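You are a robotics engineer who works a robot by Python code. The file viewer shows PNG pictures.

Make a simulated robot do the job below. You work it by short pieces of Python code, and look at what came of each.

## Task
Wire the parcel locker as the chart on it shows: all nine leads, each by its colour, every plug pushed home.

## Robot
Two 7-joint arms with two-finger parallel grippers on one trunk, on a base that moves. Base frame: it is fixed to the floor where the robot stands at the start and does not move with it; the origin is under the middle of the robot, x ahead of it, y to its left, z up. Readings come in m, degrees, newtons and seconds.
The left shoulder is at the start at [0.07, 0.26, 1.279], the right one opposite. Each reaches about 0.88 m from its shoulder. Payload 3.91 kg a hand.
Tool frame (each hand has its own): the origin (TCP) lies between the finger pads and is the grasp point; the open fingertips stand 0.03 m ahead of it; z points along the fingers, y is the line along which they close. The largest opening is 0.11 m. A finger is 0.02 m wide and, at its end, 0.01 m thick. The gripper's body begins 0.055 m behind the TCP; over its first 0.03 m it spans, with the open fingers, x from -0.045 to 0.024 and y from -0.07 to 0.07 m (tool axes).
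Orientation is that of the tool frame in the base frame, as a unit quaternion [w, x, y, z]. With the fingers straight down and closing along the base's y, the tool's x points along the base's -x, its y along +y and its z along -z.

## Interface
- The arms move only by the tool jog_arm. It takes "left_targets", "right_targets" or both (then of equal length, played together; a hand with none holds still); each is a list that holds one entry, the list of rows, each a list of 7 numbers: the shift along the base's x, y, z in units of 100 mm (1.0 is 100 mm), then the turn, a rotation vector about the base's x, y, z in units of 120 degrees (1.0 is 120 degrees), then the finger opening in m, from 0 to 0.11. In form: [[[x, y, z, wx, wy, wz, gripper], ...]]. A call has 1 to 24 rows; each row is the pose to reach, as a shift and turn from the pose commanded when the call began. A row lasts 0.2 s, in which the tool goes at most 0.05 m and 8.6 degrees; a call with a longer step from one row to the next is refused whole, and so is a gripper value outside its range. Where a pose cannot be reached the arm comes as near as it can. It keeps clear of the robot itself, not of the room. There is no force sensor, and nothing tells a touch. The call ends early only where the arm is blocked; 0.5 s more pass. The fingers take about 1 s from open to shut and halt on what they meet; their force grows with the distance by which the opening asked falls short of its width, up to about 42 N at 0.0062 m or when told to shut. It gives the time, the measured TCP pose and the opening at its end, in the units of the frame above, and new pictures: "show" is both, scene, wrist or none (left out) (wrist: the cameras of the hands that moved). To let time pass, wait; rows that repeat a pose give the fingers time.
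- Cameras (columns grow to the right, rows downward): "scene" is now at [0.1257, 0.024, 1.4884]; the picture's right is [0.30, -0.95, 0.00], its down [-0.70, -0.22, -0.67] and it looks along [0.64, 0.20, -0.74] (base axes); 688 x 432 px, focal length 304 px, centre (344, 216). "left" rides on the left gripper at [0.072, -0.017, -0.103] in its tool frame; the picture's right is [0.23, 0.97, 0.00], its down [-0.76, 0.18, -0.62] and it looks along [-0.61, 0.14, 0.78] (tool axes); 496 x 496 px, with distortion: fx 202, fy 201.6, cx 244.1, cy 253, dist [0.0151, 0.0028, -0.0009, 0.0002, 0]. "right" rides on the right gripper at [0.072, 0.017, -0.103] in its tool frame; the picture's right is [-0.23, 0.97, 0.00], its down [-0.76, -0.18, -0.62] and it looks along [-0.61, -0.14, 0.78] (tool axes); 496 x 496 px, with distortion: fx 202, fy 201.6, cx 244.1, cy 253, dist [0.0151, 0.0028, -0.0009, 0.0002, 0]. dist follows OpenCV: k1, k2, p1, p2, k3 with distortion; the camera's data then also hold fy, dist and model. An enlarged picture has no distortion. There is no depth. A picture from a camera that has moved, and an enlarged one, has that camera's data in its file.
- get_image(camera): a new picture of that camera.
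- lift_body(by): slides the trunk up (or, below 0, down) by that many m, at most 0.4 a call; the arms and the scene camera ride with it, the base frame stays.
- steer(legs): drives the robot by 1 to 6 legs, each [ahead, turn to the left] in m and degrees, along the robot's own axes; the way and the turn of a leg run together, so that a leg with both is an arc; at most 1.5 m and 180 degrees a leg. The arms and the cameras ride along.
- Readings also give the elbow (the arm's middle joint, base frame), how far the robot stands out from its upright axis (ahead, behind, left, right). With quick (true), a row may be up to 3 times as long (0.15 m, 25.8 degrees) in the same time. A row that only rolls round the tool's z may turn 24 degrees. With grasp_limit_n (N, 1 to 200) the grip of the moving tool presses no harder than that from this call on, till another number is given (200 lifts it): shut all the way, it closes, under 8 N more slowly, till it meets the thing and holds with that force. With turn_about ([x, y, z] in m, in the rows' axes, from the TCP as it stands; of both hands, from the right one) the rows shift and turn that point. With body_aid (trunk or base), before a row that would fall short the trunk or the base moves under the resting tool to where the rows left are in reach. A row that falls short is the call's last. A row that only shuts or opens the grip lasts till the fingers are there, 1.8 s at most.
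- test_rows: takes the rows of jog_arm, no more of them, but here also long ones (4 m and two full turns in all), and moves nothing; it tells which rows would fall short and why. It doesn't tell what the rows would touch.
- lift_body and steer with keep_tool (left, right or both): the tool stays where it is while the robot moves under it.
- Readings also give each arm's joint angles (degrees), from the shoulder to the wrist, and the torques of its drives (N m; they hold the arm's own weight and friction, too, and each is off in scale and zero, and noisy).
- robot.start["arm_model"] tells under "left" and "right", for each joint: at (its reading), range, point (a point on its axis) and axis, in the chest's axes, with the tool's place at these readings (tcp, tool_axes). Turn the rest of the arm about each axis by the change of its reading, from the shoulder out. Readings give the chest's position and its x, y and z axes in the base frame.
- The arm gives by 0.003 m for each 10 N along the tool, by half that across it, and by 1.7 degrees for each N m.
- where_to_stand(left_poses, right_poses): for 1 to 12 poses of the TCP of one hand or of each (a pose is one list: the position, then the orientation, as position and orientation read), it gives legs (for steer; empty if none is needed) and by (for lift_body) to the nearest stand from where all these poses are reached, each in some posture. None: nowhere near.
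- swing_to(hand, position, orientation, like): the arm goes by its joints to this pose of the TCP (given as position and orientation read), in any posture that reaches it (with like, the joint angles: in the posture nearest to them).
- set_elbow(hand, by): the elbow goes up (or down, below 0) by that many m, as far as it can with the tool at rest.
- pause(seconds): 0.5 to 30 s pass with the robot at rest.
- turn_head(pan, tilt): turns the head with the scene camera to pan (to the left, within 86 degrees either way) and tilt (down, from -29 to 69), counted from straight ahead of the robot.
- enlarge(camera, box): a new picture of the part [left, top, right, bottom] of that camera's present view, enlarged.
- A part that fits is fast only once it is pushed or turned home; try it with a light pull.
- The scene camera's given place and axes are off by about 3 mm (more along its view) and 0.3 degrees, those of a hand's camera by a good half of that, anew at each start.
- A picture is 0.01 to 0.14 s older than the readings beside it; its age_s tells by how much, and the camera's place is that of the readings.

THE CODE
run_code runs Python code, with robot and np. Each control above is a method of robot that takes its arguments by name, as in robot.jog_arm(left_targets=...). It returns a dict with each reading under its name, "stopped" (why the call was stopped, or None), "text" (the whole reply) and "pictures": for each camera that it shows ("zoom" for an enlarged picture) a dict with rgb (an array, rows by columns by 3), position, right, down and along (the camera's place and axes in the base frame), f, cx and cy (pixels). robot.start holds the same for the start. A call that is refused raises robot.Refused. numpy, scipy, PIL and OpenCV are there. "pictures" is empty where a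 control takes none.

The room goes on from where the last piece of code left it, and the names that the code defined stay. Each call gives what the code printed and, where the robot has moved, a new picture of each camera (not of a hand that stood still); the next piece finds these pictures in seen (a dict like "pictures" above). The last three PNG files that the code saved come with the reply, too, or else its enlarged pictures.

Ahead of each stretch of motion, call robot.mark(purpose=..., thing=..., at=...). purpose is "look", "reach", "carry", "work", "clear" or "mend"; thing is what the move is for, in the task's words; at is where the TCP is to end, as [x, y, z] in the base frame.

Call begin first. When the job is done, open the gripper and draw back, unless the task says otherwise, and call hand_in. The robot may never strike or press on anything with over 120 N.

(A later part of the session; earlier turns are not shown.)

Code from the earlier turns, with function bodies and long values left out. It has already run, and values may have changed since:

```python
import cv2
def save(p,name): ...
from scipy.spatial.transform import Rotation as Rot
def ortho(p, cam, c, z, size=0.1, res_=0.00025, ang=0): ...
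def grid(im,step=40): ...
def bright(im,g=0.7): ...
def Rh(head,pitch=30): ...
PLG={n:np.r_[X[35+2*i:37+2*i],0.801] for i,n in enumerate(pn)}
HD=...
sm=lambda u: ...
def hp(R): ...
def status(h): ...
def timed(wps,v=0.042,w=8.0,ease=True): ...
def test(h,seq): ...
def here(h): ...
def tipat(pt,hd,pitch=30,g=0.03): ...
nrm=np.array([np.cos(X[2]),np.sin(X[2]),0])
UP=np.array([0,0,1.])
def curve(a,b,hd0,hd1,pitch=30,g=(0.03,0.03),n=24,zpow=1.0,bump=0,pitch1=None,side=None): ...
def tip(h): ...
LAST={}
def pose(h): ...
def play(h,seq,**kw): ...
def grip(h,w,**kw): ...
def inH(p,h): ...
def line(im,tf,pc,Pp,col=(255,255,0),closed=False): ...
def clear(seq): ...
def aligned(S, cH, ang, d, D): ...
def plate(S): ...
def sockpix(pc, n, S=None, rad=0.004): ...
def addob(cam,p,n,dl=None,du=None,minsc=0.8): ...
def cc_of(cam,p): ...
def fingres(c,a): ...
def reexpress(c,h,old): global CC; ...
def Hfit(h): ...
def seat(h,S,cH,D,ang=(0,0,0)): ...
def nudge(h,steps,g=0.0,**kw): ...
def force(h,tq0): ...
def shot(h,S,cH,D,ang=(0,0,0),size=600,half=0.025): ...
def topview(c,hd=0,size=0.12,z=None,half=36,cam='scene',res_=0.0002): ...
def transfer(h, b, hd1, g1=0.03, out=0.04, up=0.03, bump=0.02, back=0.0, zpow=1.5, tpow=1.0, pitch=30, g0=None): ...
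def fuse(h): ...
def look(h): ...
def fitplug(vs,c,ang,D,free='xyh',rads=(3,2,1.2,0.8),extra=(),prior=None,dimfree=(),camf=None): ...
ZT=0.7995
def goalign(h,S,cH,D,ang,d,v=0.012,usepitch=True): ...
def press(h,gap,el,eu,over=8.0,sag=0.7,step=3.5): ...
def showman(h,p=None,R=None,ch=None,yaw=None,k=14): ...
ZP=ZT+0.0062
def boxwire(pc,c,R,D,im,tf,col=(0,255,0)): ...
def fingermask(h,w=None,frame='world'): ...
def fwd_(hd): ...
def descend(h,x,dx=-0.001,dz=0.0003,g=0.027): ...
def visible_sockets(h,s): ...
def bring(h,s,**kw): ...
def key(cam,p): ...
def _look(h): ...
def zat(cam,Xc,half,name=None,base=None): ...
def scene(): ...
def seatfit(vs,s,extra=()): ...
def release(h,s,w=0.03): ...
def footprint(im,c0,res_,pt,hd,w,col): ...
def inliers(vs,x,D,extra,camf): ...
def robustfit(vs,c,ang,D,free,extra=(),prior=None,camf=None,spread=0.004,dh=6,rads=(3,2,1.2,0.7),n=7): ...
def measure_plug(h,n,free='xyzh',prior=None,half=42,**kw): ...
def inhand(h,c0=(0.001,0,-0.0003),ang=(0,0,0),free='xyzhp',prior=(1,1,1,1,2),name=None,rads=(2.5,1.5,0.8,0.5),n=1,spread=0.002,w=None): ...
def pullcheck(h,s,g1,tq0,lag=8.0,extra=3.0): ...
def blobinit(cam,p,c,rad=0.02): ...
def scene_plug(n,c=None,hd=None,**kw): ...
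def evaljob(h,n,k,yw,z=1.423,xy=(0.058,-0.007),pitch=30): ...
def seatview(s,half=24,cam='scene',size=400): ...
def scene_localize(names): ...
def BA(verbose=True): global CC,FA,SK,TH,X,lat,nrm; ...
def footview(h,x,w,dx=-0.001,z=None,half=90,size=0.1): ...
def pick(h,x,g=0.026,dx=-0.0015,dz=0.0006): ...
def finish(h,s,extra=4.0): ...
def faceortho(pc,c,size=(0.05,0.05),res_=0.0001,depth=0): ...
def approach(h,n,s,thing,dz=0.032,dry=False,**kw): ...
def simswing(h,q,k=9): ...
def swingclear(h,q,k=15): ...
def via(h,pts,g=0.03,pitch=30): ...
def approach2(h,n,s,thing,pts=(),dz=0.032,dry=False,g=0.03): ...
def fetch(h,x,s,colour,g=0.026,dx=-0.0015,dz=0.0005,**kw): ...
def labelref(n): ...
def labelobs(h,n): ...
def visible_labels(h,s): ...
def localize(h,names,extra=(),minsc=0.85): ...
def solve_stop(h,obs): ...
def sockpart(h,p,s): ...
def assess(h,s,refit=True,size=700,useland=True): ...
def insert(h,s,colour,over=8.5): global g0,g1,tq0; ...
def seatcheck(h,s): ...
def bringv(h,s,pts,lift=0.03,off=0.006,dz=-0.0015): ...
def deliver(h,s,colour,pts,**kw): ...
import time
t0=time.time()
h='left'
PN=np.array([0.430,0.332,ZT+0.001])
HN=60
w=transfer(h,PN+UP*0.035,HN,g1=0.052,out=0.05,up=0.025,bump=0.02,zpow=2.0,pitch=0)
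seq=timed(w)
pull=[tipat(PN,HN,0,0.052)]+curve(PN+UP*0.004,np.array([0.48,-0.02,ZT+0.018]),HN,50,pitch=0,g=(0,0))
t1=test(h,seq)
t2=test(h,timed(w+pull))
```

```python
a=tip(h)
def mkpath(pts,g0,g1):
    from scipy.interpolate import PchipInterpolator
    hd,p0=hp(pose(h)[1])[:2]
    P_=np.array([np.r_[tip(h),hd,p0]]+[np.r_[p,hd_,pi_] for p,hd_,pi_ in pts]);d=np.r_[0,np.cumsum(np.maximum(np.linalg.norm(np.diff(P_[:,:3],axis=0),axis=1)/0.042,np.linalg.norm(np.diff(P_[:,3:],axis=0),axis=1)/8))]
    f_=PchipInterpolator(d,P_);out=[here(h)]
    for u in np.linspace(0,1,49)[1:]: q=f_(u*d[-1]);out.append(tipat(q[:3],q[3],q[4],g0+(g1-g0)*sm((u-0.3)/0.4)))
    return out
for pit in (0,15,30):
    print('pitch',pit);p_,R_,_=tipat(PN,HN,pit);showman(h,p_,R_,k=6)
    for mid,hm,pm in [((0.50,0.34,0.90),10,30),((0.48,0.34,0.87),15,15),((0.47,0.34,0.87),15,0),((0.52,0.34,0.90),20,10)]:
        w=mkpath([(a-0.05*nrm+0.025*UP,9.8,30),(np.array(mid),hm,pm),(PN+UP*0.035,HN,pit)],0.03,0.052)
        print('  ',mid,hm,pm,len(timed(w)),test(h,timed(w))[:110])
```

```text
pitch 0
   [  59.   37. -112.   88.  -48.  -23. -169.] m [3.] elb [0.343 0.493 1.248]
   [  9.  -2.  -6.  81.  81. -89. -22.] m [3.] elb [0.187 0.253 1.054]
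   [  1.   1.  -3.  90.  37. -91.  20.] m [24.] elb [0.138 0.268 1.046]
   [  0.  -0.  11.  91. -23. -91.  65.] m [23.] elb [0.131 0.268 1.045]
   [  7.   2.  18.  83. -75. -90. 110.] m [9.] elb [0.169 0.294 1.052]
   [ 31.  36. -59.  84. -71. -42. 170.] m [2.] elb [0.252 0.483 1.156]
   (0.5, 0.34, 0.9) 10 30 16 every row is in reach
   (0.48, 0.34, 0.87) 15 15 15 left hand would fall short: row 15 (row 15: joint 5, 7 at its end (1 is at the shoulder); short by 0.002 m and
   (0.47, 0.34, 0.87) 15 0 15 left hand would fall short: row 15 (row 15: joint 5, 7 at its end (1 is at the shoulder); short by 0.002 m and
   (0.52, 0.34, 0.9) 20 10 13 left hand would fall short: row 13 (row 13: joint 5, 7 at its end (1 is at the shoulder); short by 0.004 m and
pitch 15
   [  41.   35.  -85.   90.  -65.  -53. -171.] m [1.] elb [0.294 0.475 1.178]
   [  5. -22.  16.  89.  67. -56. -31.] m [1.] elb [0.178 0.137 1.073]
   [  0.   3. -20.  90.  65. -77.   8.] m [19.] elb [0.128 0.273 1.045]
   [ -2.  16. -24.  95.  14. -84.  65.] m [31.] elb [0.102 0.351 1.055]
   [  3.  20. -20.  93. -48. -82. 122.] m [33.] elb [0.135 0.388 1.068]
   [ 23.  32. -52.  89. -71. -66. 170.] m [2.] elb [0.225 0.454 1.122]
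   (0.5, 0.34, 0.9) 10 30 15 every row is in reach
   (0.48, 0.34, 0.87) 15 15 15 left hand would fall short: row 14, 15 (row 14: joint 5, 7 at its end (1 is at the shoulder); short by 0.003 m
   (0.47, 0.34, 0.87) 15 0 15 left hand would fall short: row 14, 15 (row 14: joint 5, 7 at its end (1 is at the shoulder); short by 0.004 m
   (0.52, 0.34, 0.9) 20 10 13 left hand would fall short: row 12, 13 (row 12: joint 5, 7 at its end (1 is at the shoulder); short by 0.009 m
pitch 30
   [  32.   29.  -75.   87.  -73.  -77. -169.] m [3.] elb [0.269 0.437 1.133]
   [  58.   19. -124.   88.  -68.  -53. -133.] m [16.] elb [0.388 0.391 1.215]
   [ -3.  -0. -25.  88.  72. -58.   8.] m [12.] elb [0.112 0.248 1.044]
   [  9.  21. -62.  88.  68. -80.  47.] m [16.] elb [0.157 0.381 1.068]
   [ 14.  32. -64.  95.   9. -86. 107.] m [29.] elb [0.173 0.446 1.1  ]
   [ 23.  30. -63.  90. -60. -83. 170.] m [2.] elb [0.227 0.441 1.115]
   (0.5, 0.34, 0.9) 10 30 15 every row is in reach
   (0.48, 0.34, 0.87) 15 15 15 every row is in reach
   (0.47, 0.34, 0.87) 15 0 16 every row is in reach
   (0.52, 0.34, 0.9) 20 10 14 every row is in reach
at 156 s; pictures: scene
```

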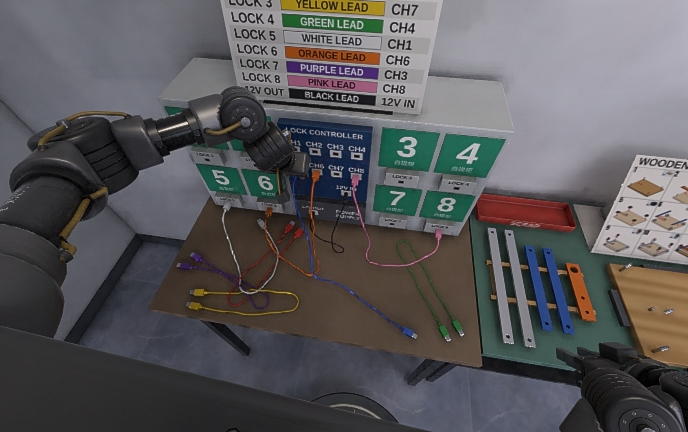

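```python
best=None
for pit in (0,10,20,30):
    w=mkpath([(a-0.05*nrm+0.025*UP,9.8,30),(np.array((0.555,0.325,1.02)),10,30),(np.array((0.49,0.345,0.895)),14,30),(PN+UP*0.035,HN,pit)],0.03,0.052)
    pull=[tipat(PN,HN,pit,0.052)]+curve(PN+UP*0.004,np.array([0.48,-0.02,ZT+0.018]),HN,50,pitch=pit,g=(0,0))
    t1=test(h,timed(w));t2=test(h,timed(w+pull));print(pit,len(timed(w)),clear(timed(w)),t1[:100],'|',t2[:140])
    if 'every row' in t1 and 'every row' in t2: best=(pit,w);break
if best:
    PIT,w=best;seq=timed(w)
    robot.mark(purpose="reach",thing="yellow and purple leads in the tangle",at=tipat(PN,HN,PIT)[0].tolist())
    play(h,seq);status(h)
    p=zat(h,PN,70,None,LAST[h])
    im=grid(bright(ortho(p,h,PN,ZT+0.004,size=0.16,res_=0.0002,ang=HN)),50);save(im,'o.png')
```

```text
0 16 hand clears face 38 mm, table 119 mm every row is in reach | left hand would fall short: row 10, 11 (row 10: joint 5, 7 at its end (1 is at the shoulder); short by 0.041 m and 1.0 degrees; another post
10 15 hand clears face 38 mm, table 114 mm every row is in reach | left hand would fall short: row 23 (row 23: the arm would meet the robot's body; short by 0.019 m and 1.0 degrees; the last pose is in reach
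20 15 hand clears face 38 mm, table 107 mm every row is in reach | left hand would fall short: row 23, 24 (row 23: the arm would meet the robot's body; short by 0.008 m and 0.0 degrees; the last pose is in r
30 15 hand clears face 38 mm, table 90 mm every row is in reach | left hand would fall short: row 23, 24 (row 23: the arm would meet the robot's body; short by 0.018 m and 1.0 degrees; the last pose is in r
at 156 s; pictures: scene
```

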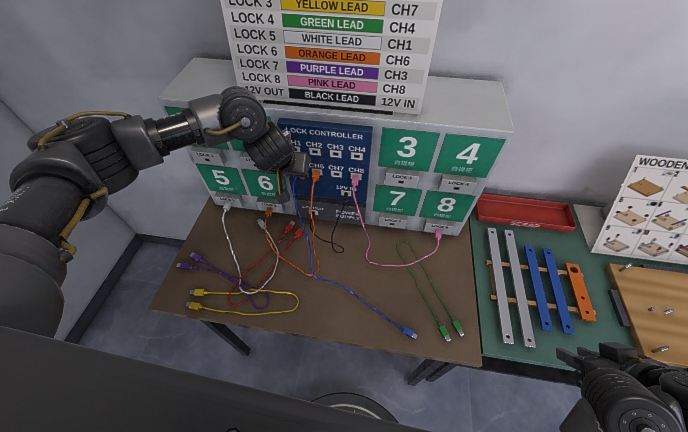

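```python
best=None
for pit,he,pe in ((8,30,5),(10,25,10),(10,15,10),(15,20,15)):
    w=mkpath([(a-0.05*nrm+0.025*UP,9.8,30),(np.array((0.555,0.325,1.02)),10,30),(np.array((0.49,0.345,0.895)),14,30),(PN+UP*0.035,HN,pit)],0.03,0.052)
    pull=[tipat(PN,HN,pit,0.052)]+curve(PN+UP*0.004,np.array([0.485,-0.05,ZT+0.018]),HN,he,pitch=pit,pitch1=pe,g=(0,0))
    t1=test(h,timed(w));t2=test(h,timed(w+pull));print(pit,len(timed(w)),clear(timed(w)),t1[:100],'|',t2[:140])
    if 'every row' in t1 and 'every row' in t2: best=(pit,w,he,pe);break
if best:
    PIT,w,HE,PE=best;seq=timed(w)
    robot.mark(purpose="reach",thing="yellow and purple leads in the tangle",at=tipat(PN,HN,PIT)[0].tolist())
    play(h,seq);status(h)
    p=zat(h,PN,70,None,LAST[h])
    im=grid(bright(ortho(p,h,PN,ZT+0.004,size=0.16,res_=0.0002,ang=HN)),50);save(im,'o.png')
```

```text
8 15 hand clears face 39 mm, table 115 mm every row is in reach | left hand would fall short: row 13 (row 13: the arm would meet the robot's body; short by 0.012 m and 1.0 degrees; the last pose is in reach
10 15 hand clears face 38 mm, table 114 mm every row is in reach | left hand would fall short: row 13 (row 13: the arm would meet the robot's body; short by 0.012 m and 1.0 degrees; another posture of the ar
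10 15 hand clears face 38 mm, table 114 mm every row is in reach | every row is in reach
  err mm fwd/left/up: cam [-0.2 -0.6 -1.9] reading [-0.7 -0.8 -2.2] rot [0.35 0.14 0.04] w 0.0517
left tcp [0.4278 0.327  0.8631] tip [0.4302 0.3316 0.8336] head/pitch/roll [60.03  9.86  0.35] w 0.0517 q [-2.3, 7.1, -1.0, 100.2, -28.7, -92.7, 83.6] chest [ 0.0587 -0.006   1.4218] 6.67 t 161.2
at 161 s; pictures: scene, left, o.png
```

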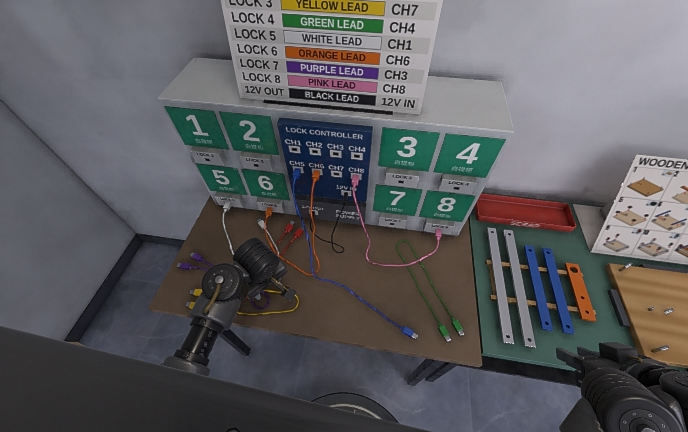

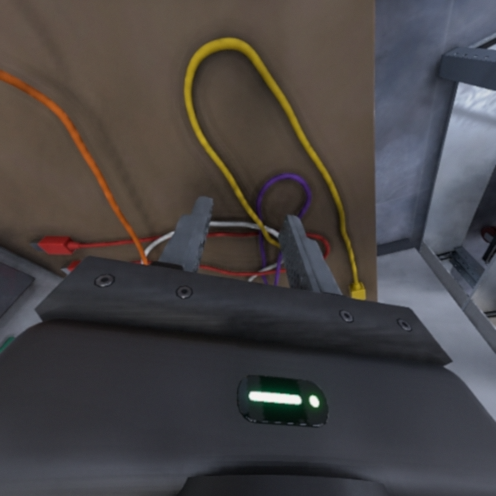

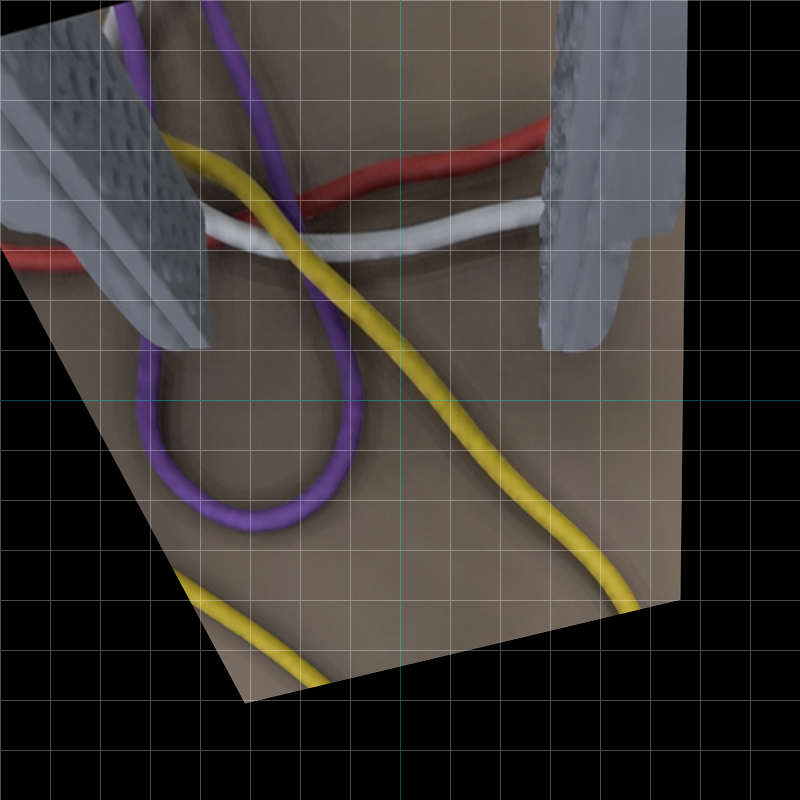

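```python
c=np.r_[PN[:2],ZT+0.0025]
play(h,timed([here(h),tipat(c+UP*0.012,HN,PIT,0.052),tipat(c,HN,PIT,0.052)],v=0.018));status(h)
grip(h,0.0);status(h)
p=zat(h,tip(h),70,None,LAST[h]);save(cv2.resize(bright(p['rgb']),(900,900)),'o.png')
```

```text
err mm fwd/left/up: cam [ 0.4 -1.  -0. ] reading [ 1.3 -1.1  0.1] rot [ 0.04 -0.28  0.07] w 0.0517
left tcp [0.4285 0.3273 0.8315] tip [0.4311 0.332  0.802 ] head/pitch/roll [60.07 10.28  0.04] w 0.0517 q [-1.8, 11.2, -7.3, 94.4, -26.0, -86.0, 87.6] chest [ 0.0586 -0.006   1.4218] 6.67 t 162.4
  w 0.0034 t 163.3
left tcp [0.4285 0.3275 0.8314] tip [0.4312 0.3321 0.8019] head/pitch/roll [60.08 10.23 -0.05] w 0.0034 q [-1.8, 11.2, -7.1, 94.4, -26.0, -85.9, 87.5] chest [ 0.0586 -0.006   1.4218] 6.67 t 163.3
at 163 s; pictures: scene, left, o.png
```

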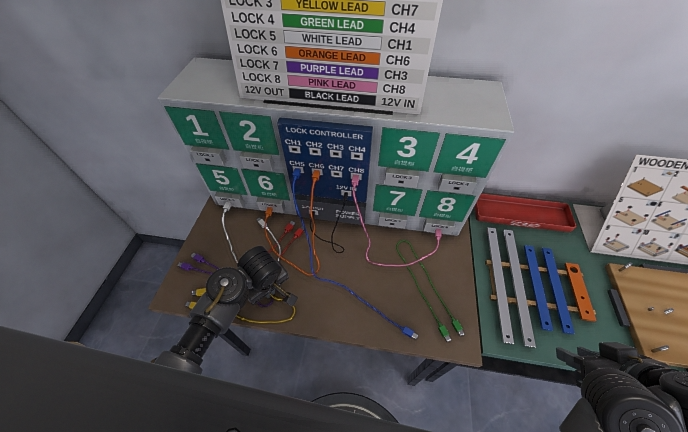

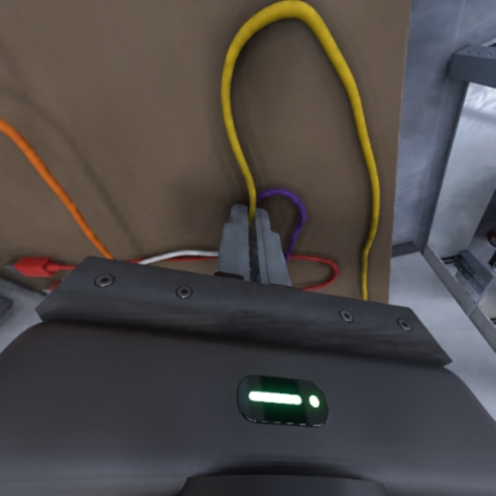

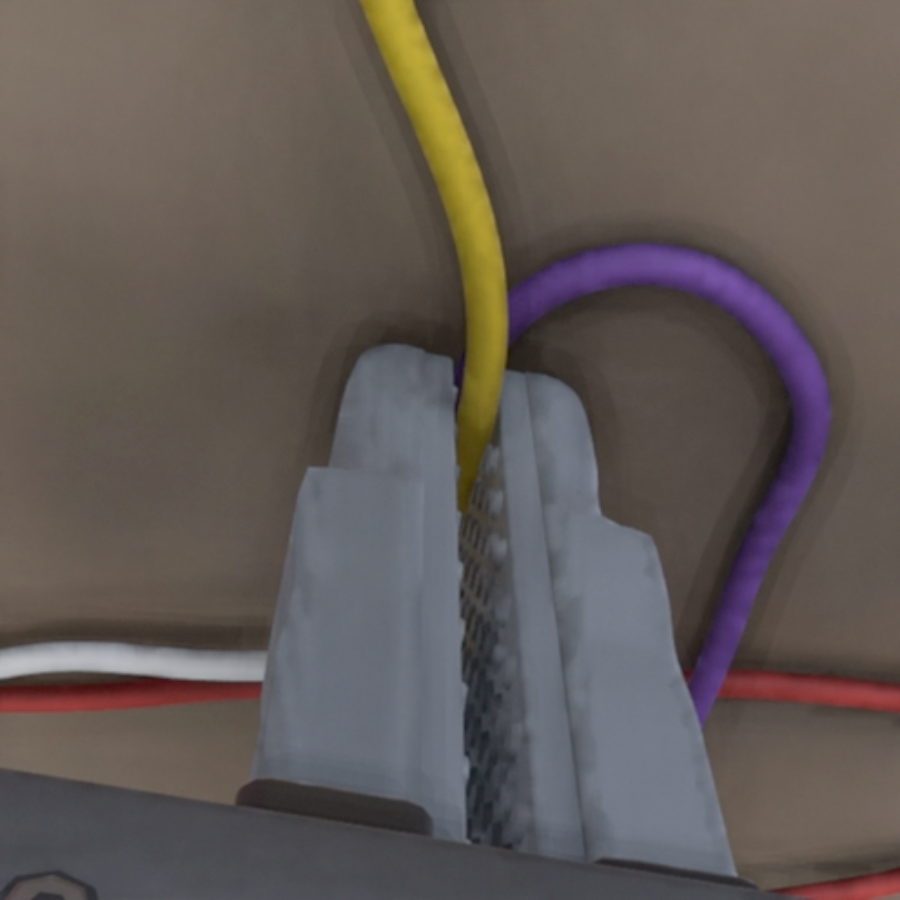

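```python
e=np.array([0.482,-0.02,ZT+0.016])
pull=[here(h)]+curve(tip(h)+UP*0.004,e,HN,18,pitch=PIT,pitch1=10,g=(0,0),zpow=2)
seq=timed(pull,v=0.03);t1=test(h,seq);print(len(seq),t1)
if 'every row' in t1:
    robot.mark(purpose="work",thing="draw the yellow and purple leads out of the tangle",at=seq[-1][0].tolist())
    play(h,seq);status(h);scene()
    z=robot.enlarge(camera='scene',box=[170,195,420,352]);save(cv2.resize(bright(z['pictures']['zoom']['rgb']),None,fx=2,fy=2,interpolation=cv2.INTER_CUBIC),'o.png')
```

```text
14 every row is in reach
  err mm fwd/left/up: cam [-1.9 -1.2  1.2] reading [-1.3 -1.   1.5] rot [-0.09  0.15  0.02] w 0.0034
left tcp [ 0.4756 -0.0233  0.8463] tip [ 0.4805 -0.0218  0.8167] head/pitch/roll [18.02  9.85 -0.09] w 0.0034 q [23.0, -8.0, -53.9, 67.5, -36.8, -81.7, 101.6] chest [ 0.0597 -0.0054  1.4202] 6.67 t 166.9
at 167 s; pictures: scene, left, o.png
```

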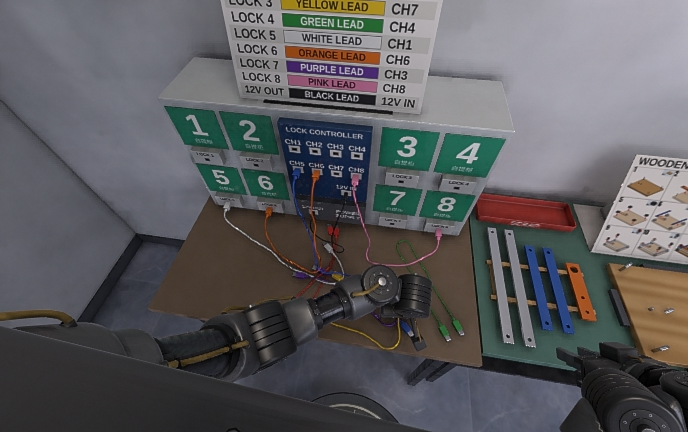

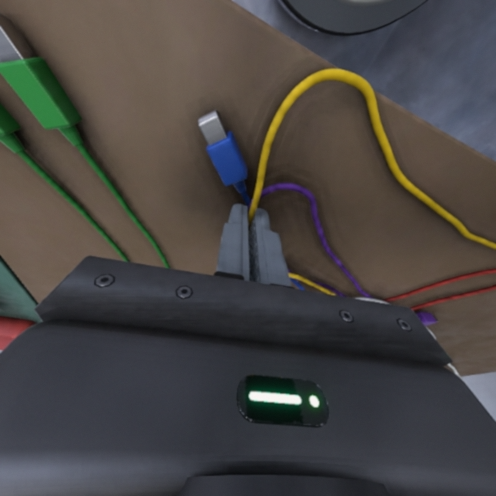

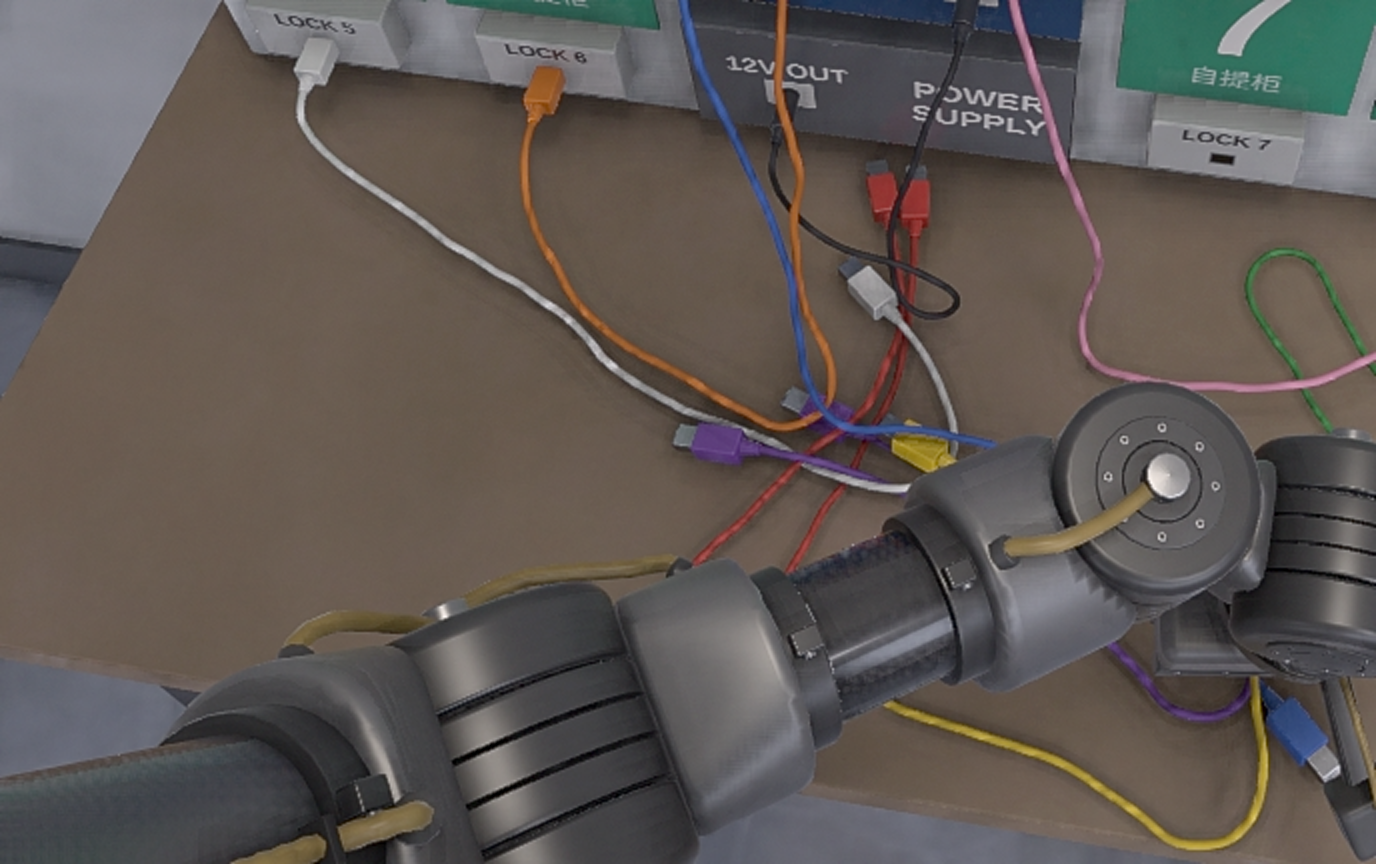

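```python
z=robot.enlarge(camera='scene',box=[285,238,365,300]);a1=z['pictures']['zoom']['rgb']
save(cv2.resize(bright(a1),None,fx=2.2,fy=2.2,interpolation=cv2.INTER_CUBIC),'o.png')
z=robot.enlarge(camera='left',box=[270,200,496,380]);a2=z['pictures']['zoom']['rgb']
save(cv2.resize(bright(a2),None,fx=2.2,fy=2.2,interpolation=cv2.INTER_CUBIC),'r.png')
p=zat('scene',np.array([0.52,0.2,ZT]),120,None,LAST['scene'])
im=grid(bright(ortho(p,'scene',np.array([0.52,0.20]),ZT+0.003,size=0.6,res_=0.0005,ang=0)),100)
save(im,'t.png')
```

```text
at 167 s; pictures: o.png, r.png, t.png
```

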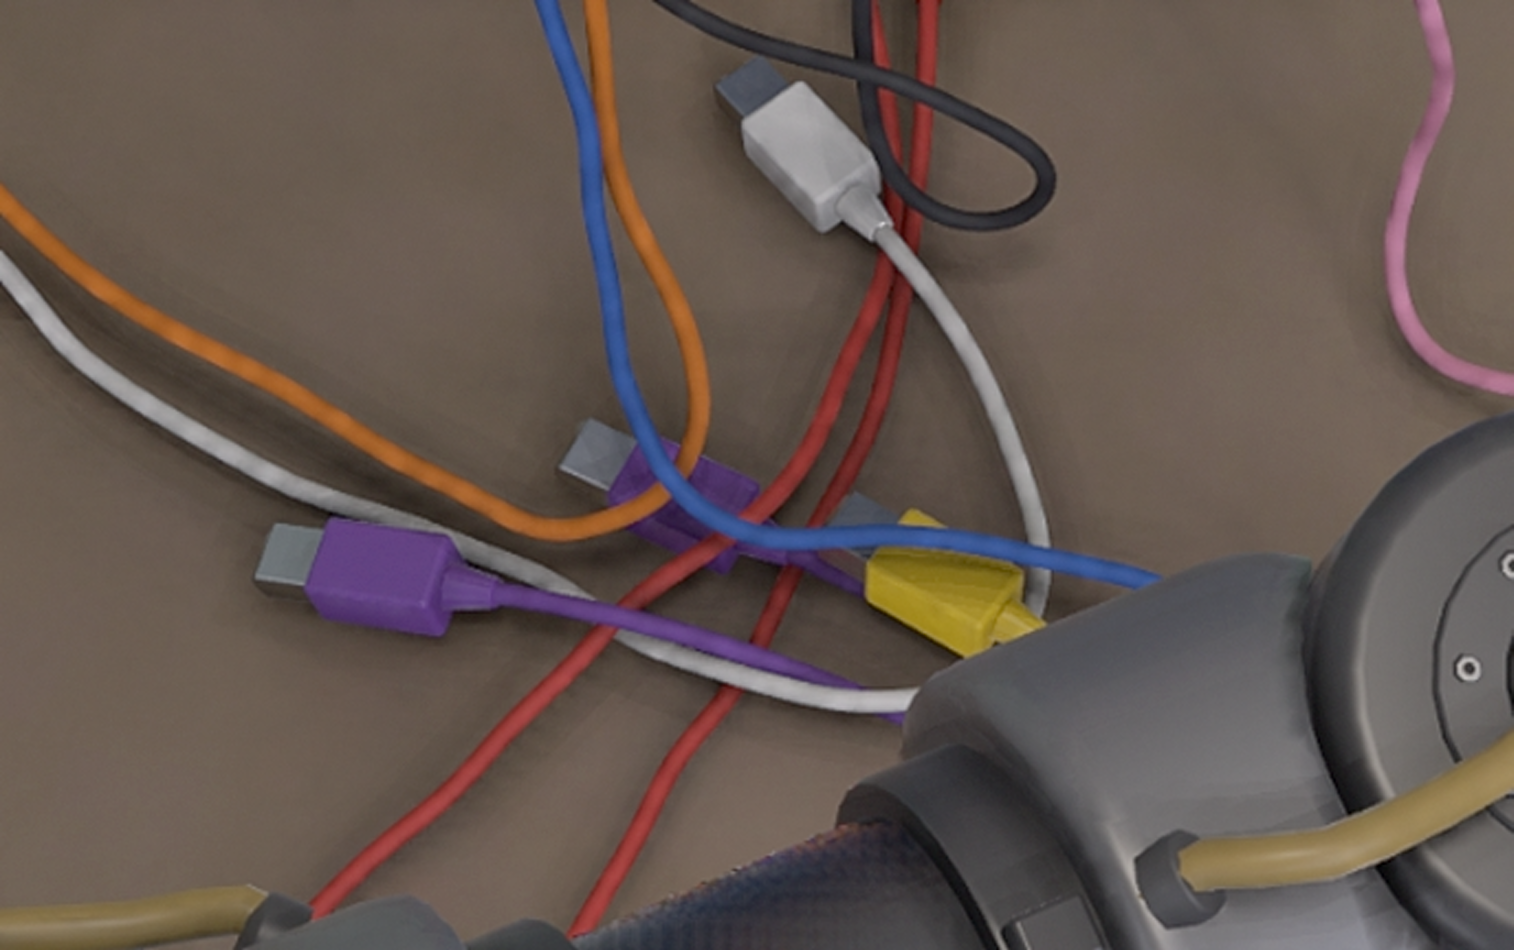

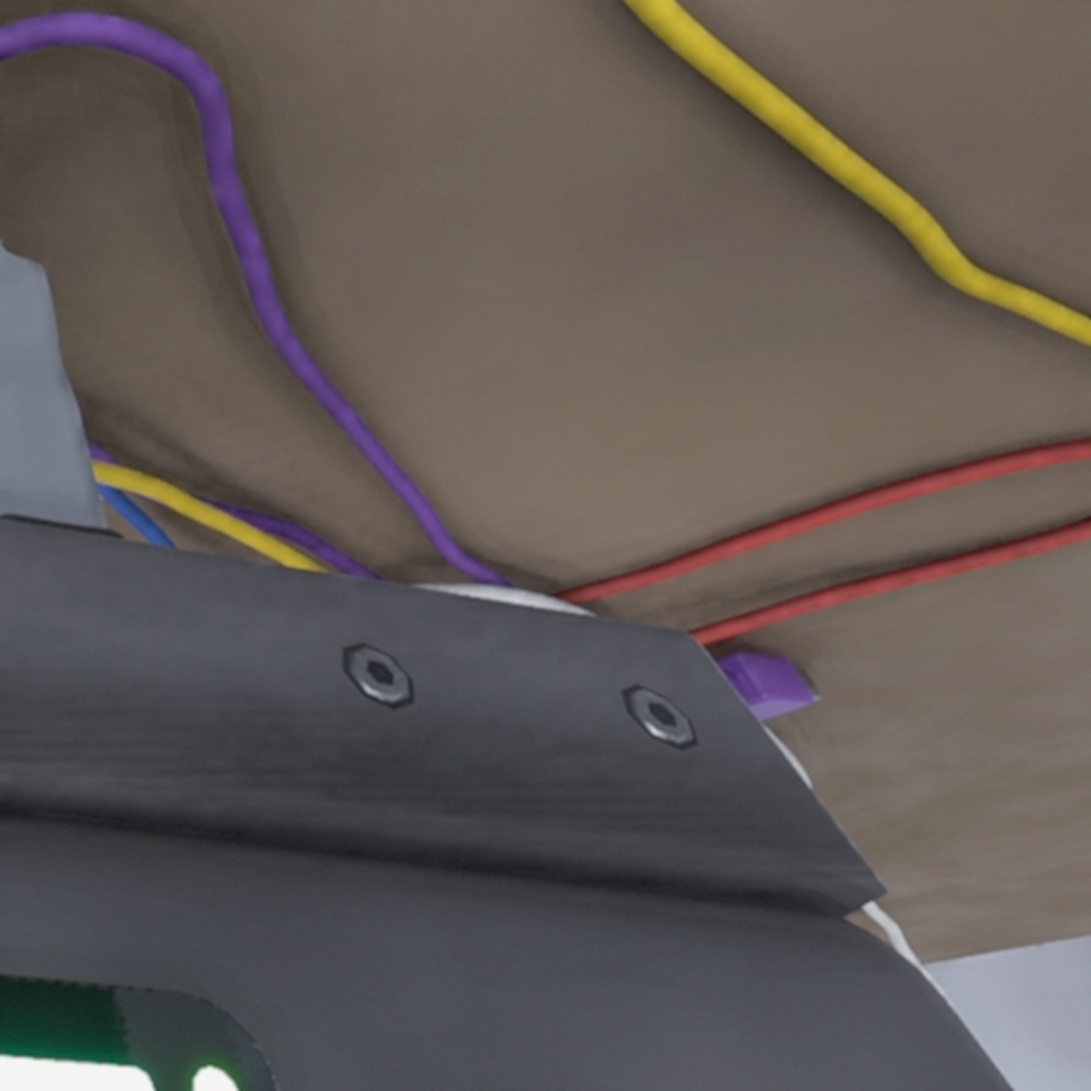

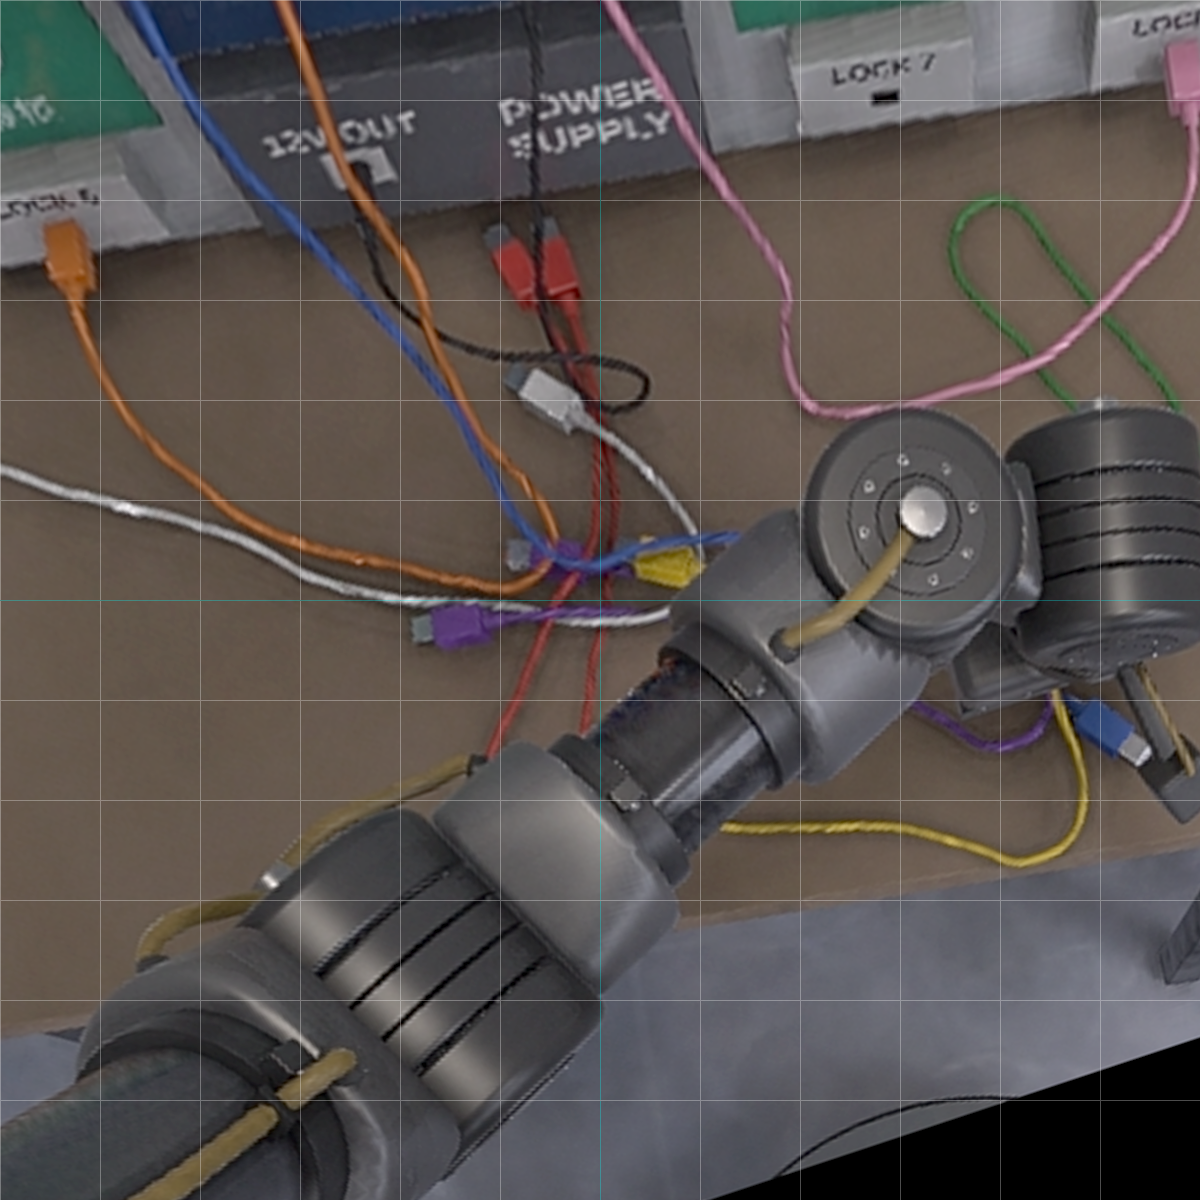

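```python
look('right')
save(cv2.resize(bright(LAST['right']['rgb']),None,fx=2,fy=2,interpolation=cv2.INTER_CUBIC),'o.png')
p=zat('right',np.array([0.58,0.2,0.83]),50,None,LAST['right'])
save(cv2.resize(bright(p['rgb']),(1000,1000),interpolation=cv2.INTER_CUBIC),'r.png')
scene_plug('bl2',c=(0.452,-0.053),hd=-125)
for yw in (-10,0,6.67,14): print(yw,evaljob('left','bl2','L2',yw)[0])
```

```text
bl2 [   0.4548   -0.0513    0.8057 -126.7301] (np.float64(32.1), 0.61, 47, array([0.06, 0.05, 0.28]))
-10 26.63307415248745
0 23.06315979421961
6.67 12.912562435985723
14 0.3466630370501754
at 167 s; pictures: o.png, r.png
```

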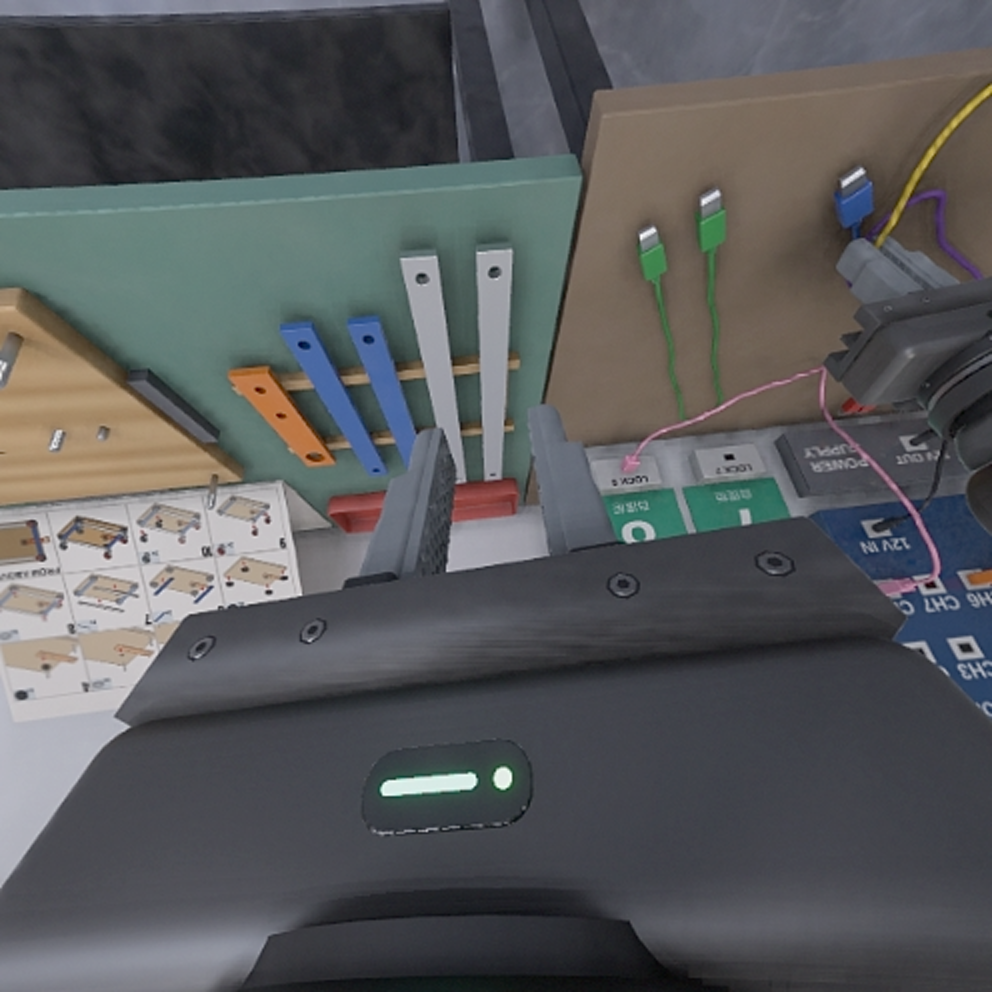

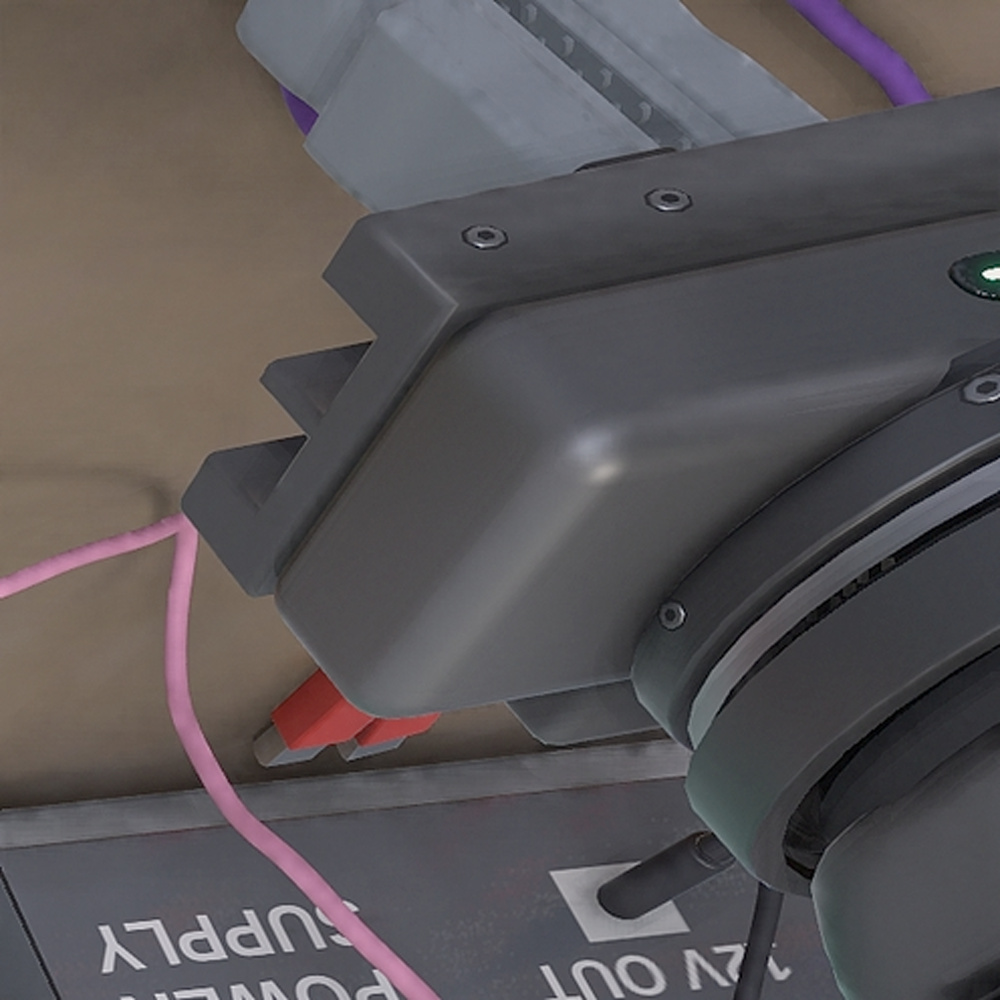

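```python
e=np.array([0.492,-0.11,ZT+0.032])
pull=[here(h)]+curve(tip(h),e,18,5,pitch=10,g=(0,0),zpow=0.7)
seq=timed(pull,v=0.03);t1=test(h,seq);print(len(seq),t1)
def knotview(box=(170,195,420,352),name='o.png',f=2):
    z=robot.enlarge(camera='scene',box=list(box));save(cv2.resize(bright(z['pictures']['zoom']['rgb']),None,fx=f,fy=f,interpolation=cv2.INTER_CUBIC),name)
if 'every row' in t1:
    robot.mark(purpose="work",thing="draw the yellow and purple leads out of the tangle",at=seq[-1][0].tolist())
    play(h,seq);status(h);scene();knotview((270,215,430,330))
```

```text
5 left hand would fall short: row 3, 4, 5 (row 3: the arm would meet the robot's body; short by 0.013 m and 2.0 degrees; the last pose is in reach with the trunk moved by -0.35 m; with body_aid the robot looks for a place from which the rows are in reach)
at 167 s; pictures: scene
```

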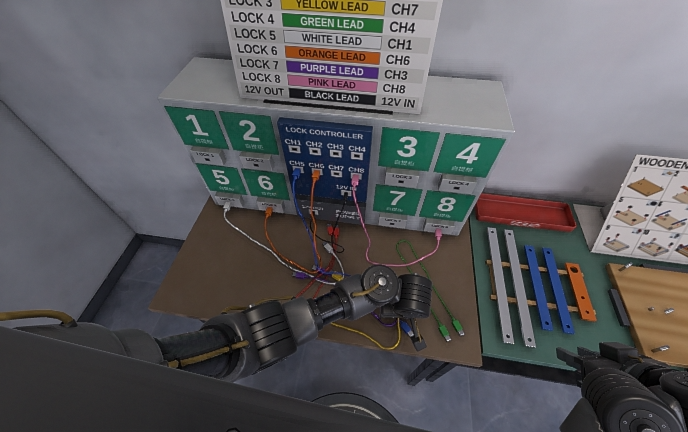

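```python
def leanat(pt,hd,pitch,roll,g):
    R=Rot.from_rotvec(np.radians(roll)*fwd_(hd)).as_matrix()@Rh(hd,pitch);return (np.array(pt,float)-0.03*R[:,2],R,g)
for ro in (-18,-25,-32):
    end=leanat(e,12,10,ro,0.0);print(end[1][:,2].round(2))
    seq=timed([here(h),end],v=0.03);t1=test(h,seq);print(ro,len(seq),clear(seq),t1[:120])
    if 'every row' in t1:
        robot.mark(purpose="work",thing="draw the yellow and purple leads out of the tangle",at=seq[-1][0].tolist())
        play(h,seq);status(h);scene();knotview((270,215,430,330));break
```

```text
[ 0.23 -0.26 -0.94]
-18 5 hand clears face 225 mm, table 86 mm every row is in reach
  err mm fwd/left/up: cam [0.4 1.7 0.7] reading [1.1 1.6 0.7] rot [ 0.03 -0.13 -0.11] w 0.0034
left tcp [ 0.4851 -0.1004  0.8603] tip [ 0.4921 -0.1083  0.8322] head/pitch/roll [ 11.84  10.65 -17.97] w 0.0034 q [24.9, -8.8, -59.0, 66.9, -32.9, -62.4, 100.2] chest [ 0.0598 -0.0053  1.42  ] 6.67 t 168.6
at 169 s; pictures: scene, left, o.png
```

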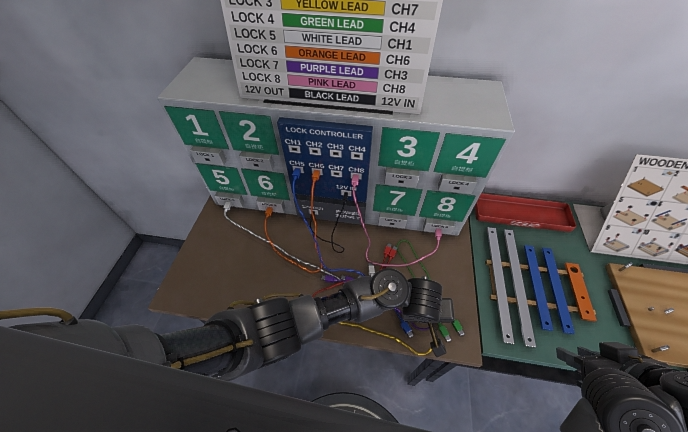

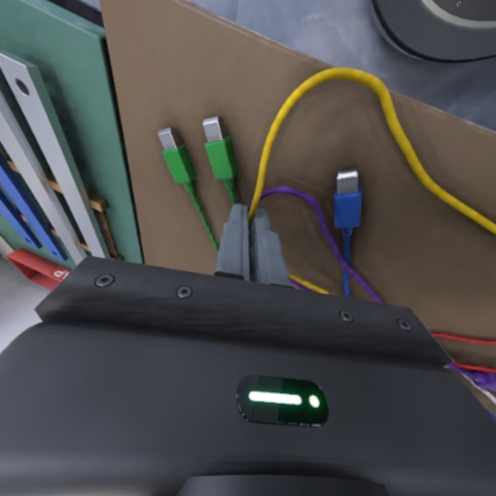

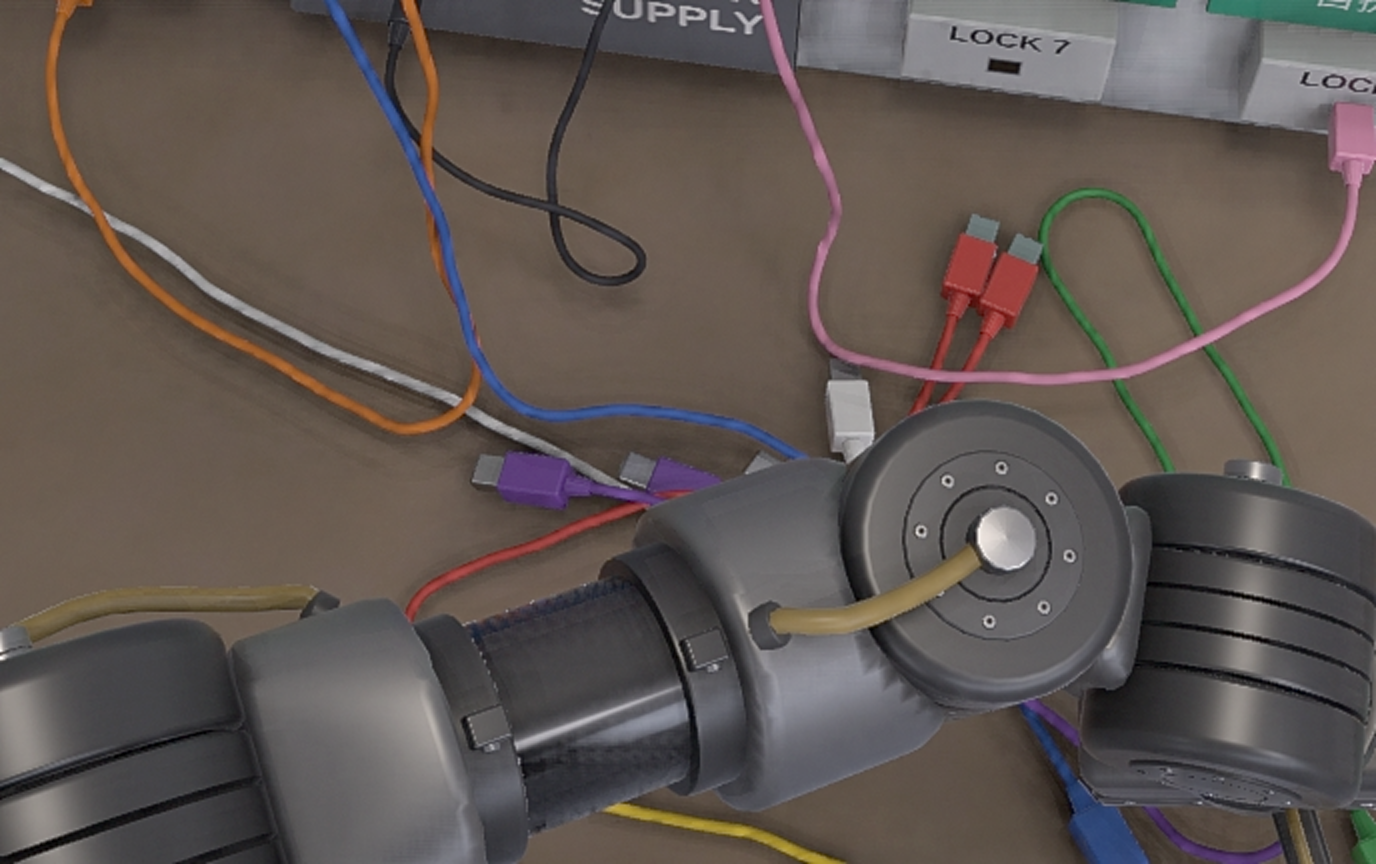

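```python
look('right')
save(cv2.resize(bright(LAST['right']['rgb']),None,fx=2,fy=2,interpolation=cv2.INTER_CUBIC),'o.png')
z=robot.enlarge(camera='left',box=[396,300,496,440]);a2=z['pictures']['zoom']['rgb']
save(cv2.resize(bright(a2),None,fx=1.8,fy=1.8,interpolation=cv2.INTER_CUBIC),'r.png')
p=zat('scene',np.array([0.52,0.1,ZT]),120,None,LAST['scene'])
im=grid(bright(ortho(p,'scene',np.array([0.55,0.10]),ZT+0.003,size=0.6,res_=0.0005,ang=0)),100)
save(im,'t.png')
```

```text
at 169 s; pictures: o.png, r.png, t.png
```

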